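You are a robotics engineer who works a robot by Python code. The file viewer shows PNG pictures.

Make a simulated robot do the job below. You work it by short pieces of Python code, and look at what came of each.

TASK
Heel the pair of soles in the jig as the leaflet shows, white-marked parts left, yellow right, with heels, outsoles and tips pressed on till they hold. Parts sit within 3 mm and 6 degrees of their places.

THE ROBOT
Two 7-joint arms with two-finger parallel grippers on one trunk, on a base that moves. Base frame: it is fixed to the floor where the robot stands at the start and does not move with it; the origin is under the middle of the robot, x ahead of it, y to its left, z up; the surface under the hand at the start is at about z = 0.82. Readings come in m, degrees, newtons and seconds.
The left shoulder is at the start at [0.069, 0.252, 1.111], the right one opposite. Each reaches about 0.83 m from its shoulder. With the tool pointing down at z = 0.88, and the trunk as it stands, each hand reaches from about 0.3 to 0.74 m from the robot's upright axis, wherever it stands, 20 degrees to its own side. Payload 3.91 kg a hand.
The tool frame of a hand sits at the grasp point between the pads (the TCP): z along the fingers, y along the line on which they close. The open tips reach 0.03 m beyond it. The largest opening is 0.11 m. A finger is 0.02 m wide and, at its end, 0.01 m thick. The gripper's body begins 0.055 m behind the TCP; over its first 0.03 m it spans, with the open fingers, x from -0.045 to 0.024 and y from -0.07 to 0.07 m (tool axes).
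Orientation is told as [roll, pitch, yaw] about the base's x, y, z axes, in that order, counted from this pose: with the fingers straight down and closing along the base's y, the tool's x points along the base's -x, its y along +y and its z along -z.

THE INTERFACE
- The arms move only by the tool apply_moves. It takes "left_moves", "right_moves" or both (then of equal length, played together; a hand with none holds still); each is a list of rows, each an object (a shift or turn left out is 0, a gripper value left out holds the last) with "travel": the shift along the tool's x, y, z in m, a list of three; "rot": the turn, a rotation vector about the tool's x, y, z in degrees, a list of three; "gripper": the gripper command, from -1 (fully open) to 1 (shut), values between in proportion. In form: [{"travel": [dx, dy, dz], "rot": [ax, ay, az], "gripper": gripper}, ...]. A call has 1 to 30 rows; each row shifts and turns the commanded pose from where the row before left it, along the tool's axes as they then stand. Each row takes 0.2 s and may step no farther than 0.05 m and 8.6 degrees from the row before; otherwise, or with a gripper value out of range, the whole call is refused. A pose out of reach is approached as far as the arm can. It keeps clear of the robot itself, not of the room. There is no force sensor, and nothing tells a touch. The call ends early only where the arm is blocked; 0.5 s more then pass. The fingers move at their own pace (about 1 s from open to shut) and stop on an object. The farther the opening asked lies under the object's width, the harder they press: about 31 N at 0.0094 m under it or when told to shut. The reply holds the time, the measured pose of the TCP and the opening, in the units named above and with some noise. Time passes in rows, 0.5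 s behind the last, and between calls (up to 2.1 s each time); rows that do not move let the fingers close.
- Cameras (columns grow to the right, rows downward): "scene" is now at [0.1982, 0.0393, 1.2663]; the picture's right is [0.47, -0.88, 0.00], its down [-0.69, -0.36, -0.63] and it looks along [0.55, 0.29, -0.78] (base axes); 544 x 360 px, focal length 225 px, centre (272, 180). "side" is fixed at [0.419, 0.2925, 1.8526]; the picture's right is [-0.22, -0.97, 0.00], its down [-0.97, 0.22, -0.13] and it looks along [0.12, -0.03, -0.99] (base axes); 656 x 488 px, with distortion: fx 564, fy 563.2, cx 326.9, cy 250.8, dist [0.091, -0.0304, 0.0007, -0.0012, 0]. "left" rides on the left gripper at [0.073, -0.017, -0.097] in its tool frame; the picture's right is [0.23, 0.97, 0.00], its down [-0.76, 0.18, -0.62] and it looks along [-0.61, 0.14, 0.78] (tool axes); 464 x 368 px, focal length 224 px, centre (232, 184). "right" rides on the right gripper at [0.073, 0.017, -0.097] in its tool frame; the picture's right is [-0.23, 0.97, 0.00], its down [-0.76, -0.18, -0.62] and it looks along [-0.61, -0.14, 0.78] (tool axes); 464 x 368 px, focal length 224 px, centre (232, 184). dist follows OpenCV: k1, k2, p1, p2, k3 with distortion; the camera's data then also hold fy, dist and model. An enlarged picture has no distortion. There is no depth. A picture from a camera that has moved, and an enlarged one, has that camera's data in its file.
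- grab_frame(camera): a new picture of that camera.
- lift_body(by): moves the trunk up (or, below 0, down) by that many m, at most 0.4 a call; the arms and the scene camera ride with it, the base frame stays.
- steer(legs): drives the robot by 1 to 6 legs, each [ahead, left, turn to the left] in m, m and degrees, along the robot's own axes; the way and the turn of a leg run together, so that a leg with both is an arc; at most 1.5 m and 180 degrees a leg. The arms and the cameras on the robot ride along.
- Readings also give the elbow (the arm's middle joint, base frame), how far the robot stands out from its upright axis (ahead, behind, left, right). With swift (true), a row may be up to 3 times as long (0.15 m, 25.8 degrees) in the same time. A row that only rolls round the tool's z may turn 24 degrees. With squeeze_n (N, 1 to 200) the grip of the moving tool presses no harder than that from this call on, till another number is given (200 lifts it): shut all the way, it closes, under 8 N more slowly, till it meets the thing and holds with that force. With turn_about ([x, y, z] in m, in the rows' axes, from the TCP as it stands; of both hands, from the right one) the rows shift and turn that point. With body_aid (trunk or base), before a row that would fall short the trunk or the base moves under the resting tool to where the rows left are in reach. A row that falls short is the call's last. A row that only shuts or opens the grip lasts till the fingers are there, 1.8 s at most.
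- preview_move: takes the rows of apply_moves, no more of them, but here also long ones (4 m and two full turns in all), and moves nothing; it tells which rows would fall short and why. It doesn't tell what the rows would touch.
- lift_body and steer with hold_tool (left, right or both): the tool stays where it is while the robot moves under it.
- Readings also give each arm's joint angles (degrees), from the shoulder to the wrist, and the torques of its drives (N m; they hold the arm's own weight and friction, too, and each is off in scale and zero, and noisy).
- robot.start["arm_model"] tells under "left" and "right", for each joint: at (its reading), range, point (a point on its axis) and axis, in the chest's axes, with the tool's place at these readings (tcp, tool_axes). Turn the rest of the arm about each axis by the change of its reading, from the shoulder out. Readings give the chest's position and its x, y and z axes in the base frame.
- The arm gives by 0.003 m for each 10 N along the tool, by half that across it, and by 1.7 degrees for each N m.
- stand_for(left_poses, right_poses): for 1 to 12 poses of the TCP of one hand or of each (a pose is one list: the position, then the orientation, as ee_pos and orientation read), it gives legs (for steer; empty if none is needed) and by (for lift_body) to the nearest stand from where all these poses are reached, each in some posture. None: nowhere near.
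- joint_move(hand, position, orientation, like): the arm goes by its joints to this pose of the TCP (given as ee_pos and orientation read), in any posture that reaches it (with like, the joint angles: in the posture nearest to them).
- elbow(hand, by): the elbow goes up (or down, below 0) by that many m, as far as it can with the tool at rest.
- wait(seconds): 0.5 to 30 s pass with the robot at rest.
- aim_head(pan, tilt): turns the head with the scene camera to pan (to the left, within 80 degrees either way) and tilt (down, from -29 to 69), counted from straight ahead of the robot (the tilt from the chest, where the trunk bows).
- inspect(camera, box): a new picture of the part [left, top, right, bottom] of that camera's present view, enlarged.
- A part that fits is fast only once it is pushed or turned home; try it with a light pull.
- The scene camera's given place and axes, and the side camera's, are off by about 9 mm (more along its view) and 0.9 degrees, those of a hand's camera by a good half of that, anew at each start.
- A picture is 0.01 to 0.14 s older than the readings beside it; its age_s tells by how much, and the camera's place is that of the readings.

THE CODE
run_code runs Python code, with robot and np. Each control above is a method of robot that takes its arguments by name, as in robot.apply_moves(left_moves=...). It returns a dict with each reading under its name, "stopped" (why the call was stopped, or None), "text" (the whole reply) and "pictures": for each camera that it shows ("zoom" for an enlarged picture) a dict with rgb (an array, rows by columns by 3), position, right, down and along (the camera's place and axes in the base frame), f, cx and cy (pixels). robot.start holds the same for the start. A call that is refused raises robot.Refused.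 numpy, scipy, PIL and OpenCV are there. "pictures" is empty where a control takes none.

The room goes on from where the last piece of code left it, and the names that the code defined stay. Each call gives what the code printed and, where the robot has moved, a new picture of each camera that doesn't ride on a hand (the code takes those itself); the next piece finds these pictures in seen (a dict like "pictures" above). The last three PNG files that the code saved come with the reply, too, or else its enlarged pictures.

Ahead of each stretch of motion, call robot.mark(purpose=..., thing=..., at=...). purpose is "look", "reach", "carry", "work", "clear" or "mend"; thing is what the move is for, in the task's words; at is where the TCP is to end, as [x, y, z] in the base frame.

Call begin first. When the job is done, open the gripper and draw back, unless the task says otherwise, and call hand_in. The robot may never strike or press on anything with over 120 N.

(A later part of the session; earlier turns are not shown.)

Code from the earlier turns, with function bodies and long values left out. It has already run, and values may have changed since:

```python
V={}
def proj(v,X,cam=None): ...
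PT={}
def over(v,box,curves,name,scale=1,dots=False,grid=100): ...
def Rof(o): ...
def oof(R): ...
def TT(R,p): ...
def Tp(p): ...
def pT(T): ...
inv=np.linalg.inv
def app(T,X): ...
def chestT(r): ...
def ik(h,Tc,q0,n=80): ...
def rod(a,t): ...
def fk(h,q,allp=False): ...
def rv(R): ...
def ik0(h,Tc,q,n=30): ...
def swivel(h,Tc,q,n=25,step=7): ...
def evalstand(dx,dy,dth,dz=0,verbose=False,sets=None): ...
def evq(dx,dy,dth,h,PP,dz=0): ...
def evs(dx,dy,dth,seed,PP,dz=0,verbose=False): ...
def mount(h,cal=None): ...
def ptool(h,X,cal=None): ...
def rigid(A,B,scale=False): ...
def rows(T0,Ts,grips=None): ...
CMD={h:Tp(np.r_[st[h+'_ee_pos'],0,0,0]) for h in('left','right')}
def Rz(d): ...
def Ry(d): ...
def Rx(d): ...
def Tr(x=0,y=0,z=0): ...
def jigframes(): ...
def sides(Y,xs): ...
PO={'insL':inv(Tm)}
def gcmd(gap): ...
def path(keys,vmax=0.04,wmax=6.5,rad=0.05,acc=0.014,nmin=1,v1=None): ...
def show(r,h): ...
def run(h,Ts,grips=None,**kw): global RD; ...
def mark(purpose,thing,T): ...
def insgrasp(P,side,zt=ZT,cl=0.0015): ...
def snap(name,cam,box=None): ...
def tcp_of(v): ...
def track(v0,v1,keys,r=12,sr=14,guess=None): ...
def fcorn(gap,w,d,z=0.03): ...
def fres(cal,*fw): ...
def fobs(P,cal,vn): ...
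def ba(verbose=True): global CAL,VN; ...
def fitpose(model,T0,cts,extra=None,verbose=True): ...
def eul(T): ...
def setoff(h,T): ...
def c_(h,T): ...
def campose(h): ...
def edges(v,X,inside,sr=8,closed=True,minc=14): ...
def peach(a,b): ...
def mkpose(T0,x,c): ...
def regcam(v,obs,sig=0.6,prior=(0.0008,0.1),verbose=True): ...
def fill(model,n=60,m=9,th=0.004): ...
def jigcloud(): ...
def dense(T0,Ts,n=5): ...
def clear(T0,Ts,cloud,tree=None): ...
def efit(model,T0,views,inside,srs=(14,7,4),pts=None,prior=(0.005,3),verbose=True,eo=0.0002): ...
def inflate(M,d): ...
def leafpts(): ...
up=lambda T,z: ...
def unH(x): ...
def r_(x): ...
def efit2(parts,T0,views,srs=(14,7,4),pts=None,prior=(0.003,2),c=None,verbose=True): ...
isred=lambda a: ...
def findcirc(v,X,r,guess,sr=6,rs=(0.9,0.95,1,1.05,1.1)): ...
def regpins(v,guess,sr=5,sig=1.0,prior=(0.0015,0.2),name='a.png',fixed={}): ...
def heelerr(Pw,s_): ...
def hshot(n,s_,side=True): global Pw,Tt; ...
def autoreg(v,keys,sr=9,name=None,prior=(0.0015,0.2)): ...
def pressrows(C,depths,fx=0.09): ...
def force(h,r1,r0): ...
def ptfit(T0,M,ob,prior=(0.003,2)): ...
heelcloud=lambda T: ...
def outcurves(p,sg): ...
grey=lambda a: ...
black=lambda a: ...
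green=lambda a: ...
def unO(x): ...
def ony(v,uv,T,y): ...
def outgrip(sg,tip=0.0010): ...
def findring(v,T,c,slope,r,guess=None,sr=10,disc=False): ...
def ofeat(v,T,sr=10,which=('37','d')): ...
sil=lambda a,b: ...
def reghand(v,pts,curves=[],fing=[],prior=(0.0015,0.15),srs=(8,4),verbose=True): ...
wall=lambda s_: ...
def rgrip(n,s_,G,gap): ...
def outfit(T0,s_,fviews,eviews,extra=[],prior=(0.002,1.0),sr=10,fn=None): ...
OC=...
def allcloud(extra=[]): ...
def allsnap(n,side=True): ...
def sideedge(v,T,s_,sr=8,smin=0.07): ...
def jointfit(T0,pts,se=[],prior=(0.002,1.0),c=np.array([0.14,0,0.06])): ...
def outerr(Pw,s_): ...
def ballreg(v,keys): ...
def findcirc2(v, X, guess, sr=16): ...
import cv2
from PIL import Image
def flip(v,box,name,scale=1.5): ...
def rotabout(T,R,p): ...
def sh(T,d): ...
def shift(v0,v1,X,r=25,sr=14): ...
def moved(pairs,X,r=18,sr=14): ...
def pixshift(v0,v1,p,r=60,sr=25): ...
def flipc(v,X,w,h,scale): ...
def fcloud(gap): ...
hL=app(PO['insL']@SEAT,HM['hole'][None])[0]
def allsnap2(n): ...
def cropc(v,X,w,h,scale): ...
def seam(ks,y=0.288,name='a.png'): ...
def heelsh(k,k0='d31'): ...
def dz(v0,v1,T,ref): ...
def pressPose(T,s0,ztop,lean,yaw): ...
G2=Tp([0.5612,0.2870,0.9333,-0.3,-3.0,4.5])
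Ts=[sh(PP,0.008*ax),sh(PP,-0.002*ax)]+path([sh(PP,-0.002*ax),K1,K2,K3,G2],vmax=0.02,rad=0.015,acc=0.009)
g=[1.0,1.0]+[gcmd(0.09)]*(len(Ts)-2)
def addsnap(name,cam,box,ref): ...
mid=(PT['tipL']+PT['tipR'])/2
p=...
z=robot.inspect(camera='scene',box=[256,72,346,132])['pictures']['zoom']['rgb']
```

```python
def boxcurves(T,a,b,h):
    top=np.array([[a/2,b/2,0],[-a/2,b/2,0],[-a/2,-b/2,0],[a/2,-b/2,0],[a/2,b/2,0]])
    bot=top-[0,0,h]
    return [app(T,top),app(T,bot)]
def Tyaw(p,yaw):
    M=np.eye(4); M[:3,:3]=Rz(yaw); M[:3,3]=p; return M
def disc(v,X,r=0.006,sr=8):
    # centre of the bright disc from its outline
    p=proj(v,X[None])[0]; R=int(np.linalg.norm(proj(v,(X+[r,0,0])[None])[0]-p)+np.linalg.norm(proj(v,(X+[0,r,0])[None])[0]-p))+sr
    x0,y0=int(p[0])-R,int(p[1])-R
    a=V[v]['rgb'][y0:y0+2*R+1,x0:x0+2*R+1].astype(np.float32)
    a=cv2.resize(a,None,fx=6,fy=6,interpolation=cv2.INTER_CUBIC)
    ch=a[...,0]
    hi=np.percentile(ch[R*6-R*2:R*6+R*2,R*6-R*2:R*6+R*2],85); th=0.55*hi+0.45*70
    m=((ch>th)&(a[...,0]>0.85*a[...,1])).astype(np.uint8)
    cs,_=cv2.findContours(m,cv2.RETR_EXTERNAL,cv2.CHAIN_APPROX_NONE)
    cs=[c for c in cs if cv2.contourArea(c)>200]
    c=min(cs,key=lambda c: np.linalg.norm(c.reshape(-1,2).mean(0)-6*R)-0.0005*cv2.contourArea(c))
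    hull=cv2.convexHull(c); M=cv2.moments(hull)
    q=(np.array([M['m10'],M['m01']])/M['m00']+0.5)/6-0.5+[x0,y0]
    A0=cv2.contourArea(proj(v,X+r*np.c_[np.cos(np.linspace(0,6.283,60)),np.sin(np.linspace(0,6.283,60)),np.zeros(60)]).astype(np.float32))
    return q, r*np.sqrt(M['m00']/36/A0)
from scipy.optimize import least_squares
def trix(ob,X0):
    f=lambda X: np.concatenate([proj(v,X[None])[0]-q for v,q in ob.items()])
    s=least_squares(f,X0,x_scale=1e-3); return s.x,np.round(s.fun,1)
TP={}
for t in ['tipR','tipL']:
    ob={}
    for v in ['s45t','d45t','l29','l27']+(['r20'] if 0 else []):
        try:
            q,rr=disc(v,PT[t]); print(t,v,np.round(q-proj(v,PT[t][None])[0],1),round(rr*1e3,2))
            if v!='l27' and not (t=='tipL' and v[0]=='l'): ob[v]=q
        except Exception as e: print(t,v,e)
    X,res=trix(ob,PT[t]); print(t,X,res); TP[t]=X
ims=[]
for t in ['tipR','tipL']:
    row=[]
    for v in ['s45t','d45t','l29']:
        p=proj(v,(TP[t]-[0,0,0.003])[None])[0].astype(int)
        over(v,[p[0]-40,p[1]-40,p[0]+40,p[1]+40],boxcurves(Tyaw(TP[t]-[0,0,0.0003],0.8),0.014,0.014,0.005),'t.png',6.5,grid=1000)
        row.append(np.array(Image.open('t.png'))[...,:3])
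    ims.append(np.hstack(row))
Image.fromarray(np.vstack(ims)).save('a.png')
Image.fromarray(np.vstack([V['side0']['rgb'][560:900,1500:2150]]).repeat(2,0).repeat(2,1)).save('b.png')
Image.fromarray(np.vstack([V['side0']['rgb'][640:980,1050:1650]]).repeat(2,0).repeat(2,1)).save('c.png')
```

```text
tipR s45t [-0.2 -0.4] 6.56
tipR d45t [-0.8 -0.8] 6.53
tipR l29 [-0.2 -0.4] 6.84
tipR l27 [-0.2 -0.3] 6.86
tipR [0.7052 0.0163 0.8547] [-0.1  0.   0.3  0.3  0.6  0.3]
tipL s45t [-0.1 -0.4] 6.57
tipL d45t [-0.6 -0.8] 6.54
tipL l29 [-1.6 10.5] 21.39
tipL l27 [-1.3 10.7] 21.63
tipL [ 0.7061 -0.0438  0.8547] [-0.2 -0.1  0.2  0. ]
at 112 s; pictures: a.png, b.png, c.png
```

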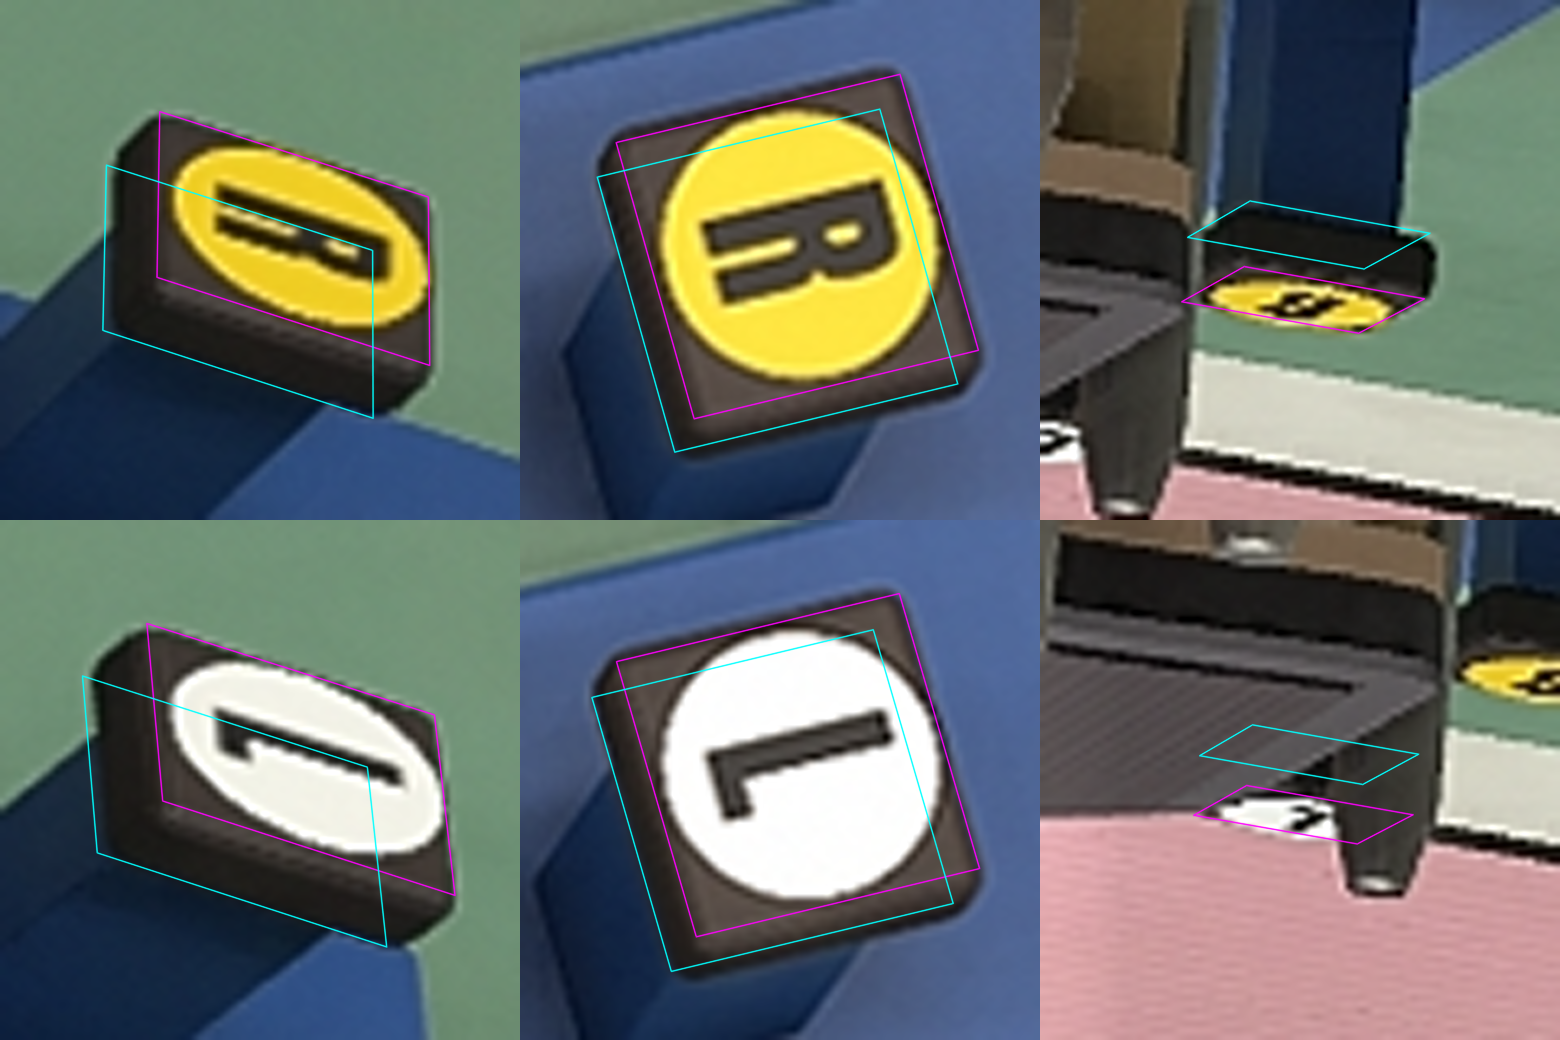

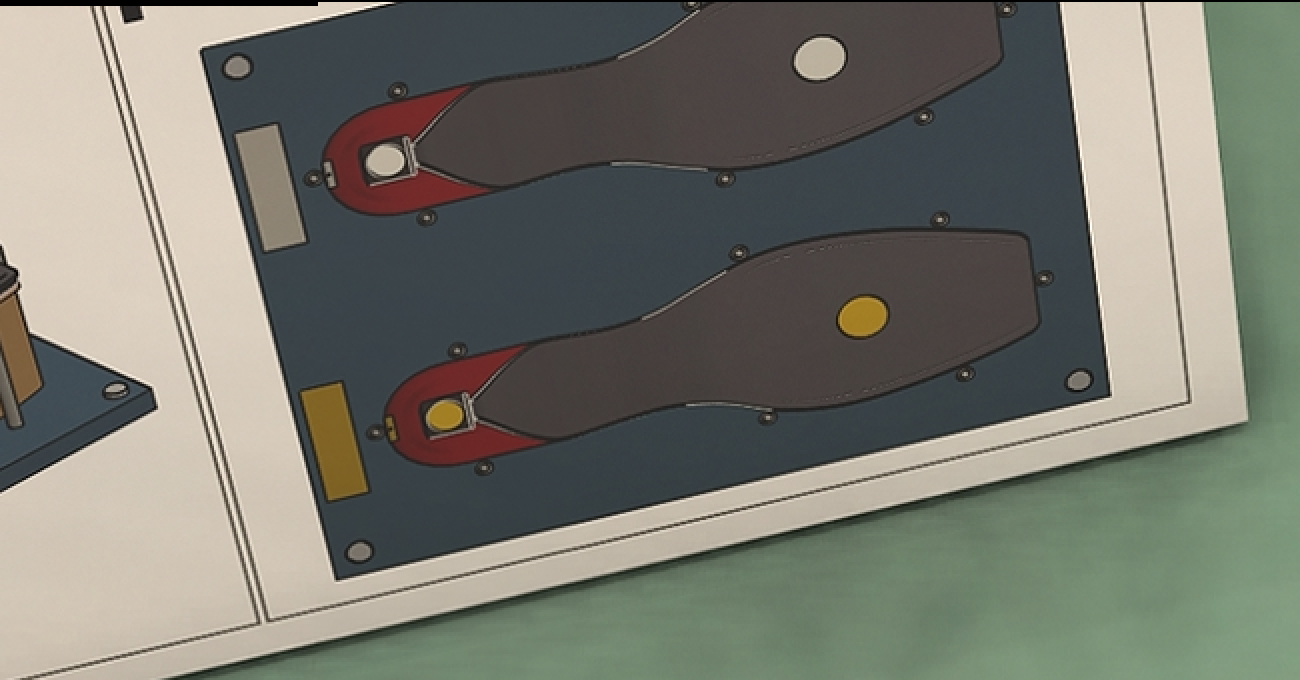

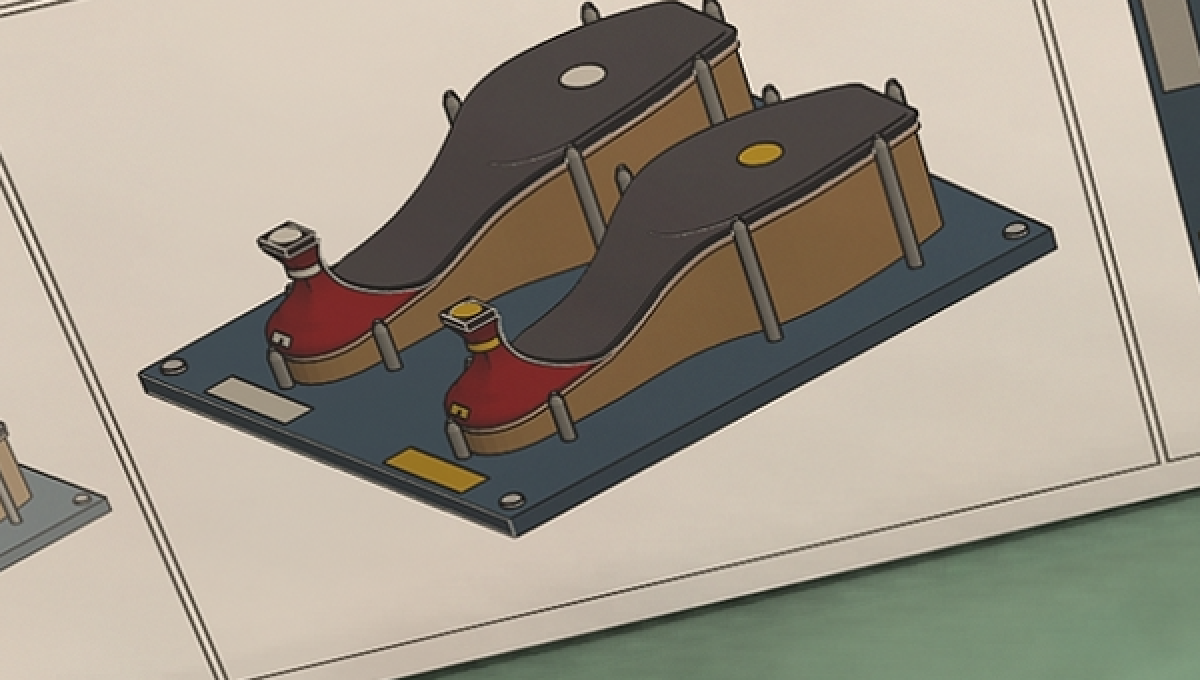

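```python
PT['tipR']=TP['tipR'].copy(); PT['tipL']=TP['tipL'].copy()
def tipgrip(t): return Tp([TP[t][0],TP[t][1],TP[t][2]-0.0039+0.03,0,0,0.8])
GT=tipgrip('tipR'); print(pT(GT))
PRE=sh(GT,[0.0005,0,0.0135])
Cdown=sh(G2,[0,0,-0.0008])
K1=sh(Cdown,[0,0,0.028])
K2=sh(GT,[-0.03,0.045,0.07])
K3=sh(GT,[0,0,0.04])
Ts=path([Cdown,K1,K2,K3,PRE],vmax=0.045,rad=0.03,acc=0.013)
AC5=allcloud([app(PO['insR'],OC['R']+[0,0,0.005]),app(PO['insL'],OC['L']+[0,0,0.005])])
for T in Ts: print(pT(T))
print(clear(Cdown,Ts,fcloud(0.09),AC5),clear(Cdown,Ts,fcloud(0.035),AC5))
pv=robot.preview_move(right_moves=rows(CMD['right'],[Cdown]+Ts+[GT,sh(tipgrip('tipL'),[0,0,0.03]),tipgrip('tipL'),Tp([0.5,0.1,0.97,0,0,0.8]),Tp([0.4275,0.1775,0.915,0,0,0.8]),Tp([0.426,0.287,0.915,0,0,0.8])])); print(pv['text'][:500])
```

```text
[0.7052 0.0163 0.8808 0.     0.     0.8   ]
[ 0.5614  0.2865  0.9414 -0.2992 -2.9937  4.4922]
[ 0.5674  0.2747  0.9574 -0.2787 -2.8376  4.2984]
[ 0.5829  0.244   0.9587 -0.2279 -2.4306  3.794 ]
[ 0.6029  0.2044  0.957  -0.1677 -1.9051  3.1443]
[ 0.6229  0.1649  0.9553 -0.1135 -1.379   2.4952]
[ 0.6429  0.1253  0.9536 -0.0653 -0.8522  1.8468]
[ 0.6629  0.0857  0.9518 -0.0231 -0.3257  1.1997]
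[ 0.684   0.0483  0.9415 -0.001  -0.0142  0.8174]
[ 0.6999  0.0244  0.9226 -0.      0.      0.8   ]
[ 0.7053  0.0167  0.9032 -0.      0.      0.8   ]
[ 0.7057  0.0163  0.8943 -0.      0.      0.8   ]
[  6.3   9.2  21.   16.   14.5  15.4  16.2  37.7  72.8  93.3 100.6] [  0.5   8.4  20.8  17.4  14.6  16.6  23.7  58.9  94.5 116.1 123.6]
every row is in reach
at 112 s; pictures: scene, side
```

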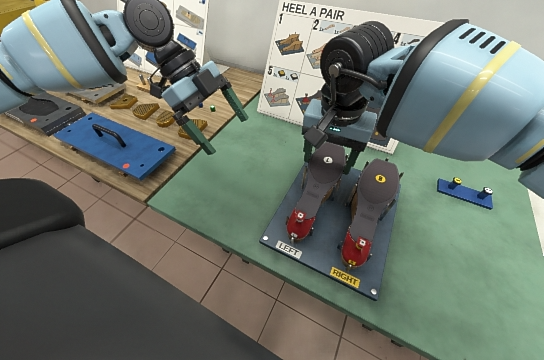

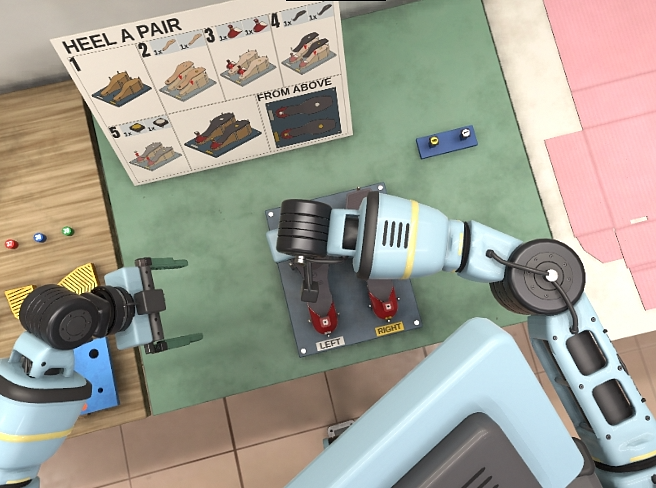

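```python
mark('work','white-marked outsole',Cdown)
r=run('right',[sh(G2,[0,0,0.001]),Cdown])
mark('clear','white-marked outsole',K1)
r=run('right',[Cdown],[gcmd(0.09)])
assert r['right_finger_gap']>0.085
mark('reach','yellow-marked tip',GT)
g=[gcmd(0.09)]*3+[gcmd(0.032)]*(len(Ts)-3+2)
r=run('right',Ts+[PRE,PRE],g)
allsnap(46); heelsh('d46')
snap('r46','right',[130,90,420,260])
p=proj('s46',mid[None])[0]/6; addsnap('s46t','scene',[int(p[0])-42,int(p[1])-30,int(p[0])+42,int(p[1])+26],'s46')
Image.fromarray(V['r46']['rgb'][540:1560,780:2400]).save('b.png')
Image.fromarray(cropc('s46t',PT['tipR']+[0,0,0.005],300,260,4)).save('c.png')
addsnap('l46b','left',[100,120,340,270],'l46')
flip('l46b',[850,800,1850,1350],'a.png',1.55)
```

```text
t 112.5 stopped None | cmd [ 0.5612  0.287   0.9325 -0.3    -3.      4.5   ] | meas-cmd mm [-0.2  1.8 -0.4] [ 0.3 -0.2  0.1] gap 0.073
  q [120.9, -5.5, -89.9, 64.7, -91.4, 89.4, -114.3] tq [17.78, 0.48, 5.19, -1.13, 0.1, 1.05, -0.28] chest [0.0717, 0.2003, 1.1177]
t 113.2 stopped None | cmd [ 0.5612  0.287   0.9325 -0.3    -3.      4.5   ] | meas-cmd mm [-0.8 -0.8 -1. ] [ 0.3 -0.2  0. ] gap 0.0898
  q [120.7, -5.2, -90.0, 65.0, -91.5, 89.2, -114.2] tq [19.4, -0.45, 6.78, -0.42, 0.01, 0.24, -0.13] chest [0.0716, 0.2, 1.1177]
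t 115.9 stopped None | cmd [0.7057 0.0163 0.8943 0.     0.     0.8   ] | meas-cmd mm [-0.   2.  -1.4] [-0.1 -0.1  0. ] gap 0.0323
  q [116.7, 13.4, -89.6, 41.4, -91.6, 88.0, -152.7] tq [23.56, -0.31, 4.73, -0.27, 0.03, 0.24, -0.1] chest [0.0717, 0.1999, 1.1177]
r46 tcp by camera pose [ 0.7048  0.0165  0.8934 -0.0523 -0.0395  0.7481]
s46 [0.2188 0.2386 1.2633] [ 0.5547  0.2934 -0.7786]
d46 [0.419  0.2925 1.8526] [ 0.1235 -0.0284 -0.9919]
l46 tcp by camera pose [  0.5095   0.5064   0.9649  -0.0333 -34.8494 -89.6765]
reg s46 9 rms 0.20 [-0.17  0.12 -0.34] [ 0.01 -0.02  0.  ]
reg l46 7 rms 0.72 [ 0.78  1.38 -0.12] [-0.11  0.08 -0.06]
d46 hole [-0.07 -0.08] label [-0.08 -0.07]
r46 tcp by camera pose [ 0.7048  0.0165  0.8934 -0.0523 -0.0395  0.7481]
s46t [0.2188 0.2386 1.2633] [ 0.5547  0.2934 -0.7786]
l46b tcp by camera pose [  0.5095   0.5064   0.9649  -0.0333 -34.8494 -89.6765]
at 116 s; pictures: scene, side, b.png, c.png, a.png
```

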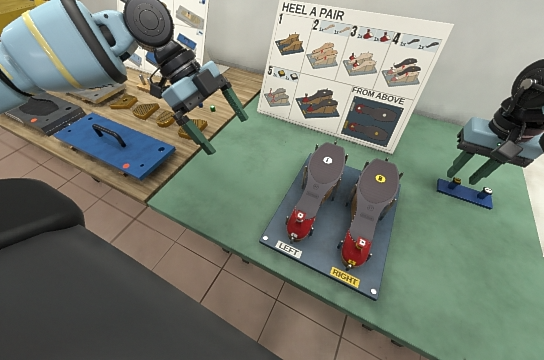

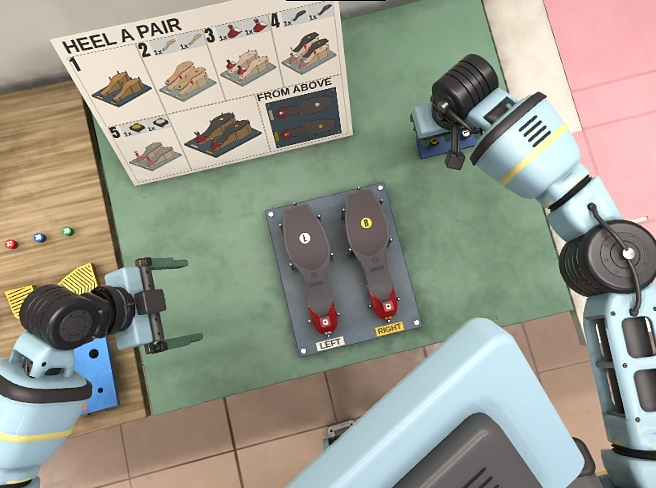

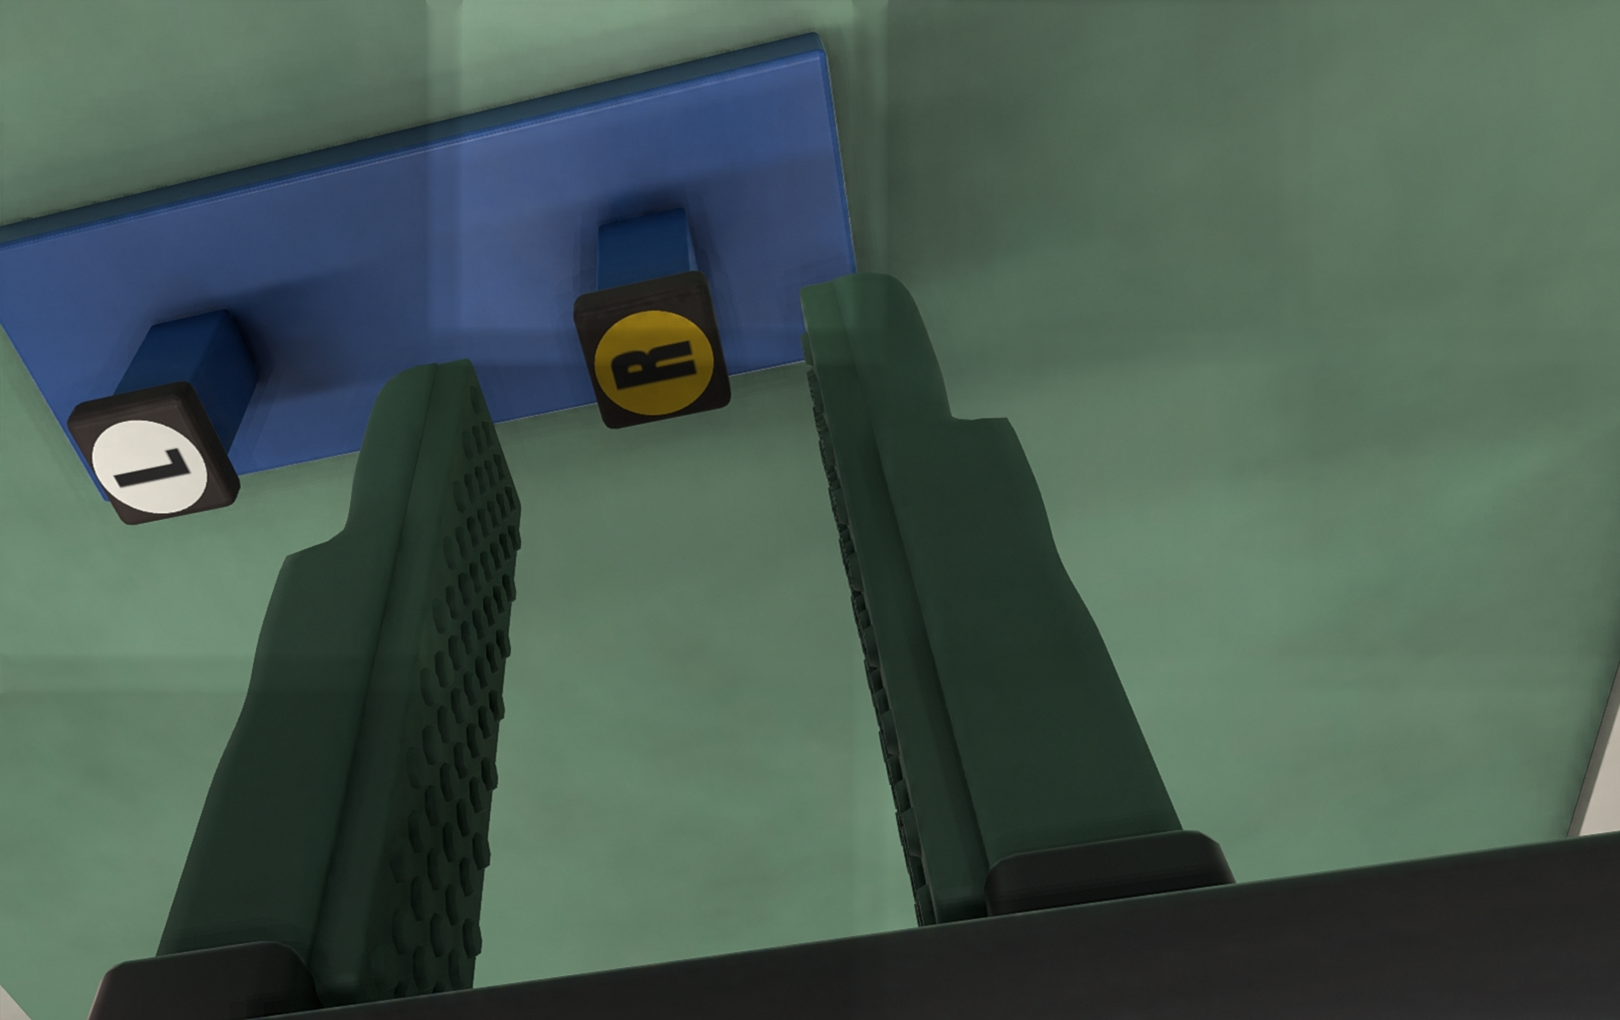

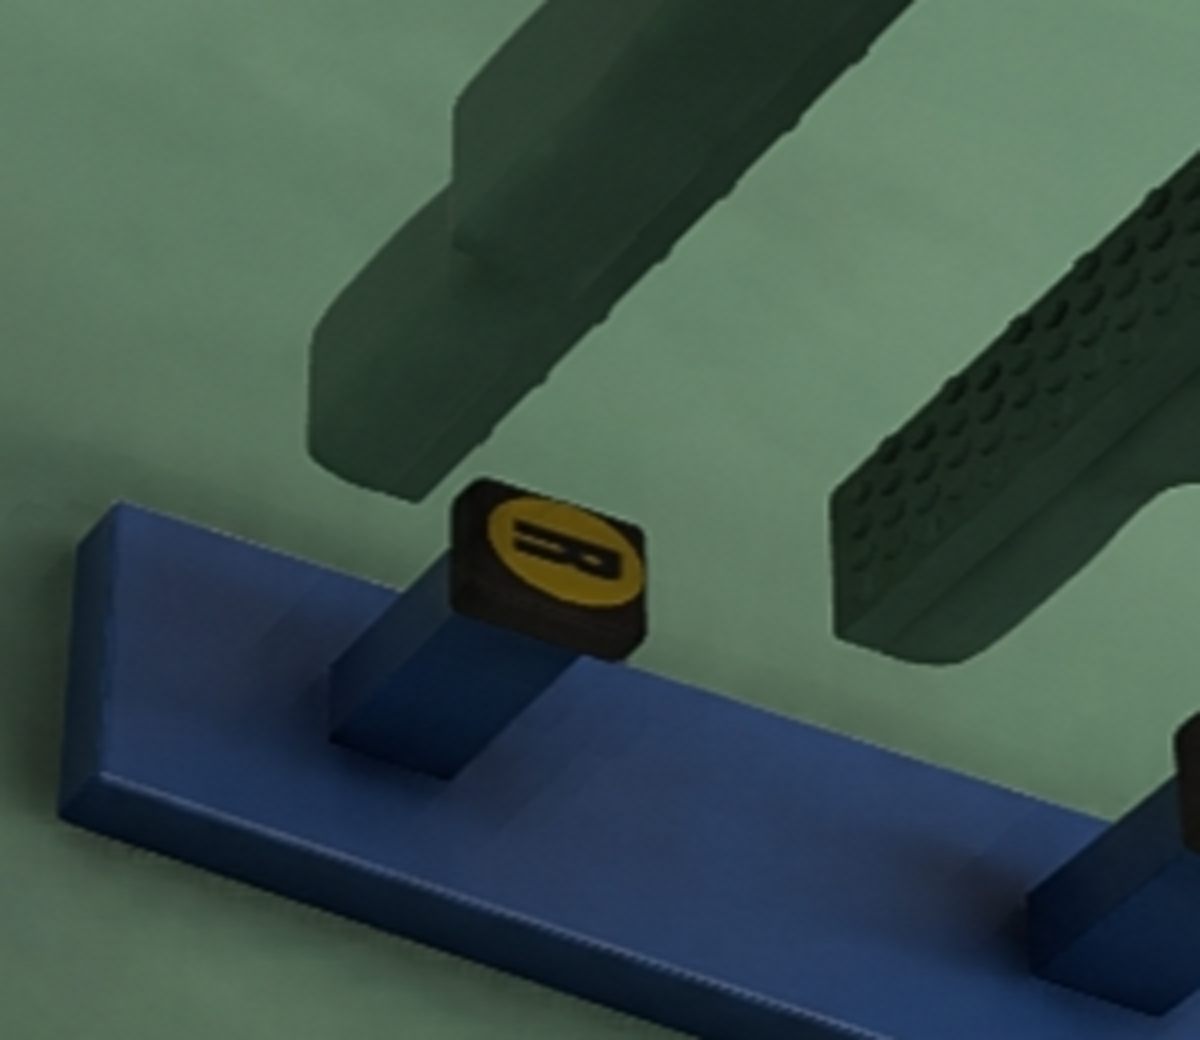

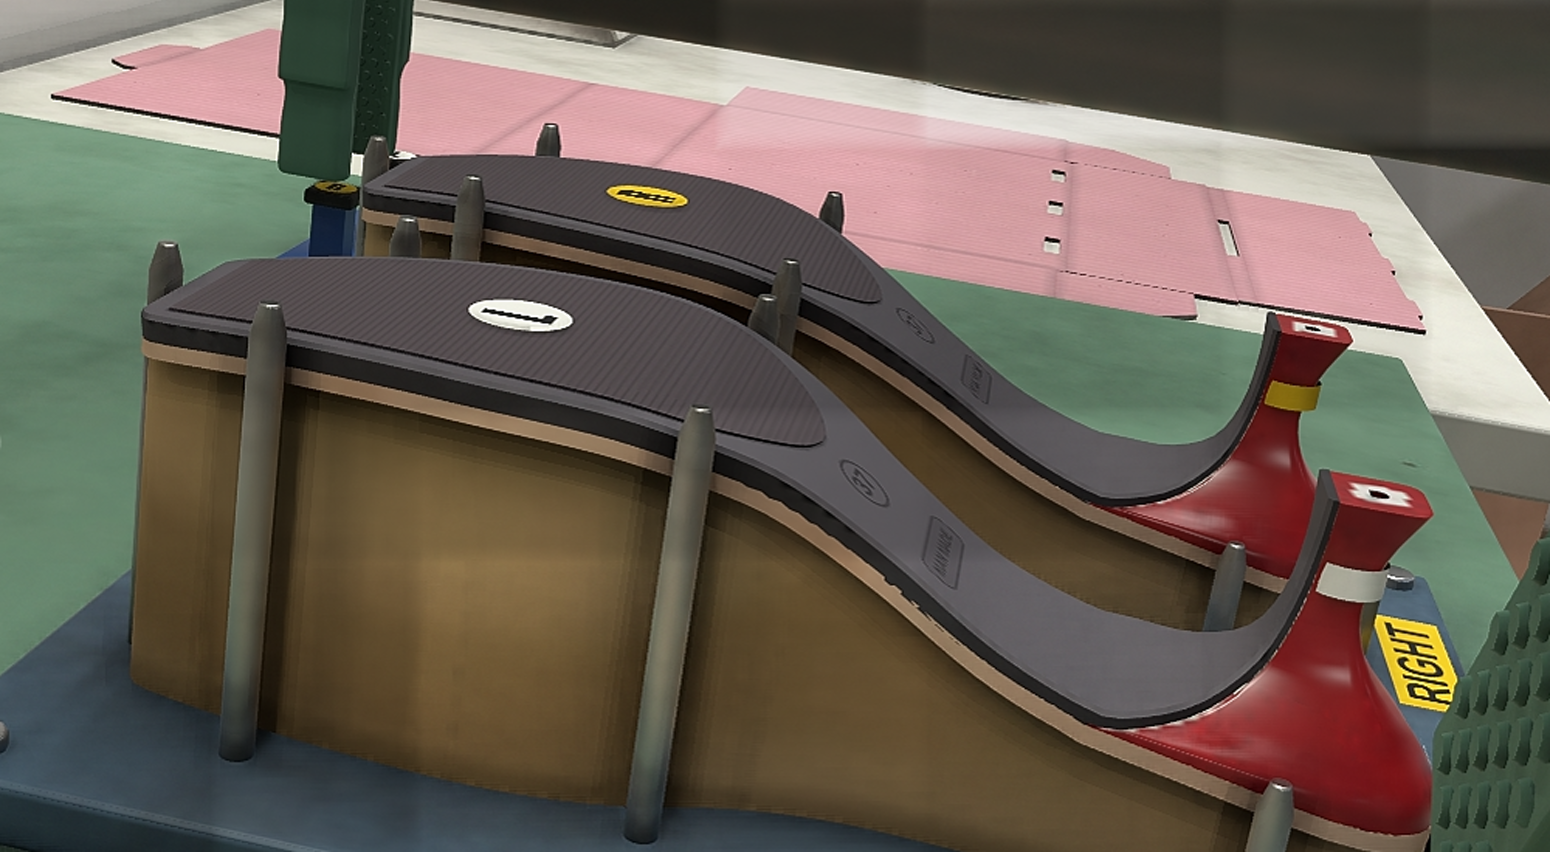

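```python
from scipy.spatial.transform import Rotation as Rot
def camT(v):
    v=V[v]; M=np.eye(4); M[:3,0]=v['right']; M[:3,1]=v['down']; M[:3,2]=v['along']; M[:3,3]=v['position']; return M
MNT=inv(tcp_of('r46'))@camT('r46')   # tool -> camera (calibrated)
print(np.round(MNT,4))
fR,cxR,cyR=V['r46']['f'],V['r46']['cx'],V['r46']['cy']
def projT(Ttool,X):
    P=app(inv(Ttool@MNT),np.atleast_2d(X)); return np.c_[fR*P[:,0]/P[:,2]+cxR,fR*P[:,1]/P[:,2]+cyR]
print(projT(tcp_of('r46'),TP['tipR']),proj('r46',TP['tipR'][None]))
def disc2(v,p,R,yellow):
    x0,y0=int(p[0])-R,int(p[1])-R
    a=V[v]['rgb'][y0:y0+2*R+1,x0:x0+2*R+1].astype(np.float32)
    a=cv2.resize(a,None,fx=4,fy=4,interpolation=cv2.INTER_CUBIC)
    ch=(a[...,0]-a[...,2]) if yellow else a[...,0]
    hi=np.percentile(ch[3*R:5*R,3*R:5*R],80); th=0.5*hi+(0.5*8 if yellow else 0.5*55)
    m=((ch>th)&(a[...,0]>0.9*a[...,1])).astype(np.uint8)
    cs,_=cv2.findContours(m,cv2.RETR_EXTERNAL,cv2.CHAIN_APPROX_NONE)
    c=max(cs,key=cv2.contourArea); hull=cv2.convexHull(c); M=cv2.moments(hull)
    return (np.array([M['m10'],M['m01']])/M['m00']+0.5)/4-0.5+[x0,y0], M['m00']/16
th_=np.linspace(0,2*np.pi,72,endpoint=False); CIR=np.c_[np.cos(th_),np.sin(th_),0*th_]
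def ellc(P):
    M=cv2.moments((P*16).astype(np.float32)); return np.array([M['m10'],M['m01']])/M['m00']/16, abs(M['m00'])/256
def dpose(T0,x):
    T=T0.copy(); T[:3,:3]=Rot.from_rotvec(x[3:]).as_matrix()@T0[:3,:3]; T[:3,3]=T0[:3,3]+x[:3]; return T
RD_=0.0065
def fithand(T0,discs=[],pts=[],fing=[],prior=(0.0015,0.12)):
    def f(x):
        T=dpose(T0,x); o=[]
        for X,(q,A) in discs:
            c,A0=ellc(projT(T,X+RD_*CIR)); o+=[(c-q)/0.8,[(np.sqrt(A0/A)-1)/0.01]]
        for X,q in pts: o.append((projT(T,X)[0]-q)/1.0)
        for v,c,q in fing: o.append((proj(v,app(T,np.array([c])))[0]-q)/0.8)
        return np.concatenate(o+[x[:3]/prior[0],x[3:]/np.radians(prior[1])])
    s=least_squares(f,np.zeros(6),x_scale=1e-3,diff_step=None,method='lm') if not discs else least_squares(f,np.zeros(6),jac=lambda x: np.array([(f(x+2e-5*e)-f(x-2e-5*e))/4e-5 for e in np.eye(6)]).T)
    print('res',np.round(s.fun,1)); T=dpose(T0,s.x); print('tcp',pT(T)); return T
dR_=disc2('r46',proj('r46',TP['tipR'][None])[0],85,True); dL_=disc2('r46',proj('r46',TP['tipL'][None])[0],80,False)
print(dR_,dL_)
pc=proj('s46t',(PT['tipR']+[0,0,0.005])[None])[0]
def uncrop(q,pc,w,h,s): return pc+(np.array(q)+0.5)/s-0.5-np.array([(w-1)/2,(h-1)/2])
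gp=0.0323/2+0.0008
fing=[('s46t',(0.0096,gp,0.03),uncrop((417,502),pc,300,260,4)),('s46t',(0.0096,-gp,0.03),uncrop((836,635),pc,300,260,4)),('s46t',(-0.0096,-gp,0.03),uncrop((831,492),pc,300,260,4))]
T46=fithand(tcp_of('r46'),[(TP['tipR'],dR_),(TP['tipL'],dL_)])
T46=fithand(tcp_of('r46'),[(TP['tipR'],dR_),(TP['tipL'],dL_)],fing=fing)
print(pT(CMD['right']),pT(GT))
```

```text
[[-0.2273 -0.761  -0.6077  0.073 ]
 [ 0.9738 -0.1776 -0.1419  0.017 ]
 [ 0.0001 -0.6239  0.7814 -0.097 ]
 [ 0.      0.      0.      1.    ]]
[[1391.8819  877.459 ]] [[1430.7971  905.2631]]
(array([1433.6567,  902.0793]), 9941.5625) (array([ 929.0962, 1006.3485]), 8215.59375)
res [-0.2  0.2 -1.9  0.1 -0.4 -0.8 -0.6 -3.  -4.1  0.3  0.2 -0.4]
tcp [ 0.7039  0.0119  0.8873 -0.017  -0.0158  0.7024]
res [-13.2  -4.9  -3.7   1.5  -4.3  -2.6   5.7  14.3   4.1  15.1   4.3  14.7  -1.1  -2.2  -2.    1.3   2.4  -2.9]
tcp [0.7031 0.0132 0.8904 0.1083 0.2444 0.3999]
[0.7057 0.0163 0.8943 0.     0.     0.8   ] [0.7052 0.0163 0.8808 0.     0.     0.8   ]
at 116 s; pictures: none, as the robot has not moved
```

```python
_T46=tcp_of('r46').copy()
def projT(Ttool,X):
    return proj('r46',app(_T46@inv(Ttool),np.atleast_2d(X)))
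print(pT(_T46))
T46=fithand(_T46,[(TP['tipR'],dR_),(TP['tipL'],dL_)])
T46=fithand(_T46,[(TP['tipR'],dR_),(TP['tipL'],dL_)],fing=fing)
# check of the fingers in the hand camera
c=np.array([[0.0096,gp,0.03],[0.0096,-gp,0.03],[-0.0096,-gp,0.03]])
print(projT(np.eye(4),c)-[780,540], 'seen approx (800,289),(470,360),(521,505)')
```

```text
[ 0.7048  0.0165  0.8934 -0.0523 -0.0395  0.7481]
res [ 0.1 -0.4 -1.3 -0.1  0.4 -0.6  0.4 -0.3 -0.5 -0.3  0.1  0.4]
tcp [ 0.7054  0.016   0.8926 -0.0849 -0.0288  0.7953]
res [-0.3 -0.7 -1.5  0.5  0.1 -0.7  0.7  0.7 -0.8  0.5 -0.8  0.1  0.4 -0.3 -0.3  0.   0.2  0.4]
tcp [ 0.7053  0.0161  0.8928 -0.0505 -0.0178  0.7938]
[[799.3668 288.2316]
 [471.8437 357.7538]
 [522.8129 505.4482]] seen approx (800,289),(470,360),(521,505)
at 116 s; pictures: none, as the robot has not moved
```

```python
GTc=Tp([0.7056,0.0165,0.8819,0.03,0,0.8])
Ts=path([CMD['right'],GTc],vmax=0.007,acc=0.005)
r=run('right',Ts+[GTc])
snap('r47','right',[130,90,420,260])
def tipview(v,T0,ts=('tipR','tipL')):
    D=[]
    for t in ts:
        D.append((TP[t],disc2(v,projT(T0,TP[t])[0],85,t=='tipR')))
    return D
T47=fithand(tcp_of('r47'),tipview('r47',tcp_of('r47')))
e=T47[:3,3]-GT[:3,3]; print('err mm',np.round(e*1e3,2))
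if abs(e[2])<0.0007 and abs(e[1])<0.0007 and abs(e[0])<0.001:
    r=run('right',[GTc],[1.0])
    snap('r48','right',[130,90,420,260])
    T48=fithand(tcp_of('r48'),tipview('r48',tcp_of('r48')))
    Image.fromarray(V['r48']['rgb'][540:1400,780:1900]).save('b.png')
    allsnap(48); snap('r48','right',[130,90,420,260])
    p=proj('s48',mid[None])[0]/6; addsnap('s48t','scene',[int(p[0])-42,int(p[1])-30,int(p[0])+42,int(p[1])+26],'s48')
    Image.fromarray(cropc('s48t',PT['tipR']+[0,0,0.0],240,200,4)).save('c.png')
```

```text
t 116.9 stopped None | cmd [0.7056 0.0165 0.8819 0.03   0.     0.8   ] | meas-cmd mm [-0.4  1.  -0.7] [-0.13 -0.1  -0.  ] gap 0.0323
  q [115.7, 13.2, -89.8, 41.3, -91.9, 87.0, -152.7] tq [22.52, 0.15, 4.5, -0.56, 0.13, 0.14, -0.11] chest [0.0717, 0.1998, 1.1177]
r47 tcp by camera pose [ 0.7062  0.0182  0.8815 -0.0053 -0.1578  0.8056]
res [ 0.1 -0.4 -0.6 -0.1  0.4 -0.6 -0.6 -0.9  0.  -0.4  0.1  0.4]
tcp [ 0.7053  0.0169  0.8815 -0.0506 -0.1461  0.8583]
err mm [0.11 0.67 0.73]
at 117 s; pictures: scene, side, 2932_zoom.png, 2933_zoom.png, 2934_zoom.png
```

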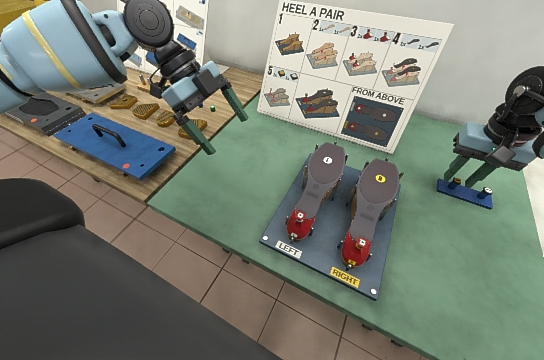

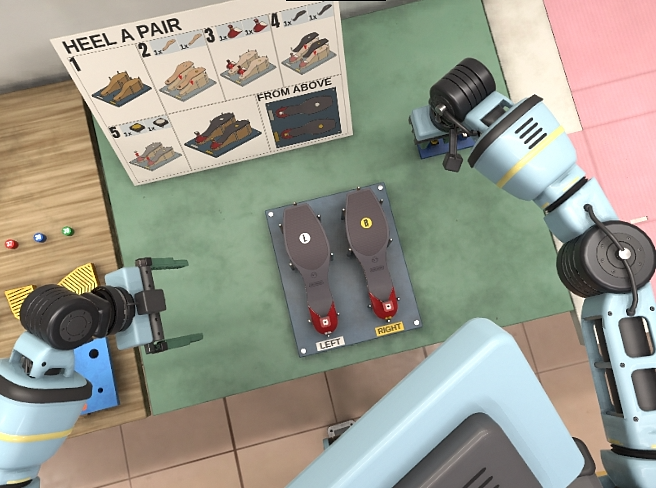

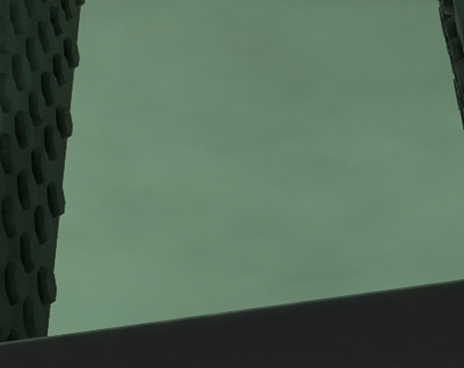

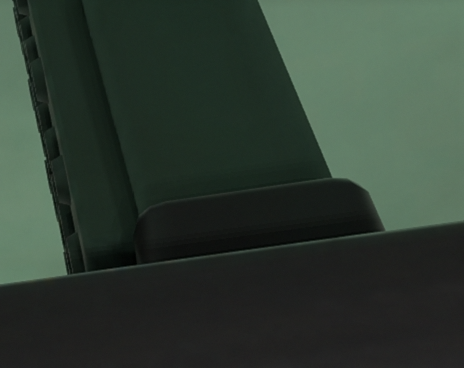

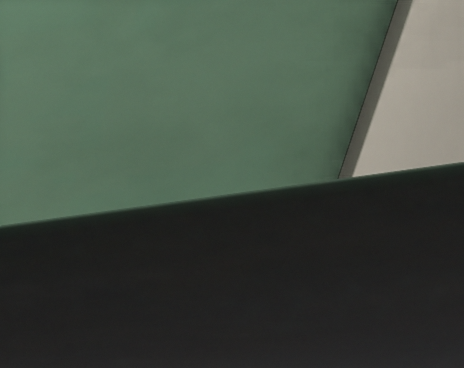

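```python
GTc=sh(GTc,[0,-0.0005,-0.0006])
r=run('right',[GTc]*4,[1.0]*4)
allsnap(48); snap('r48','right',[130,90,420,260])
T48=fithand(tcp_of('r48'),tipview('r48',tcp_of('r48')))
Image.fromarray(V['r48']['rgb'][640:1300,1000:1900].repeat(2,0).repeat(2,1)).resize((1350,990)).save('b.png')
p=proj('s48',mid[None])[0]/6; addsnap('s48t','scene',[int(p[0])-42,int(p[1])-30,int(p[0])+42,int(p[1])+26],'s48')
Image.fromarray(cropc('s48t',PT['tipR']+[0,0,0.0],200,160,5)).save('c.png')
Image.fromarray(flipc('l48',PT['tipR'],120,100,7)).save('a.png')
```

```text
t 118.4 stopped None | cmd [0.7056 0.016  0.8813 0.03   0.     0.8   ] | meas-cmd mm [-1.7  1.  -1.6] [-0.13 -0.1  -0.2 ] gap 0.0138
  q [115.6, 13.3, -89.8, 41.2, -91.9, 86.9, -152.7] tq [22.65, -0.85, 4.79, -0.38, 0.06, 0.19, -0.12] chest [0.0717, 0.1999, 1.1177]
r48 tcp by camera pose [ 0.7051  0.0178  0.8807 -0.0868 -0.0682  0.75  ]
s48 [0.2188 0.2385 1.2632] [ 0.5547  0.2934 -0.7786]
d48 [0.419  0.2925 1.8526] [ 0.1235 -0.0284 -0.9919]
l48 tcp by camera pose [  0.5095   0.5064   0.9648  -0.0472 -34.8469 -89.6666]
reg s48 10 rms 0.17 [-0.25  0.15 -0.21] [ 0.01 -0.02  0.  ]
reg l48 7 rms 0.77 [0.62 1.46 0.  ] [-0.11  0.08 -0.05]
r48 tcp by camera pose [ 0.7051  0.0178  0.8807 -0.0868 -0.0682  0.75  ]
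res [-0.4 -1.7  0.2  0.4  1.8 -0.2 -0.1 -0.8 -0.3 -1.4 -0.   2.2]
tcp [ 0.7049  0.0166  0.8803 -0.2512 -0.0672  1.02  ]
s48t [0.2188 0.2385 1.2632] [ 0.5547  0.2934 -0.7786]
at 118 s; pictures: scene, side, b.png, c.png, a.png
```

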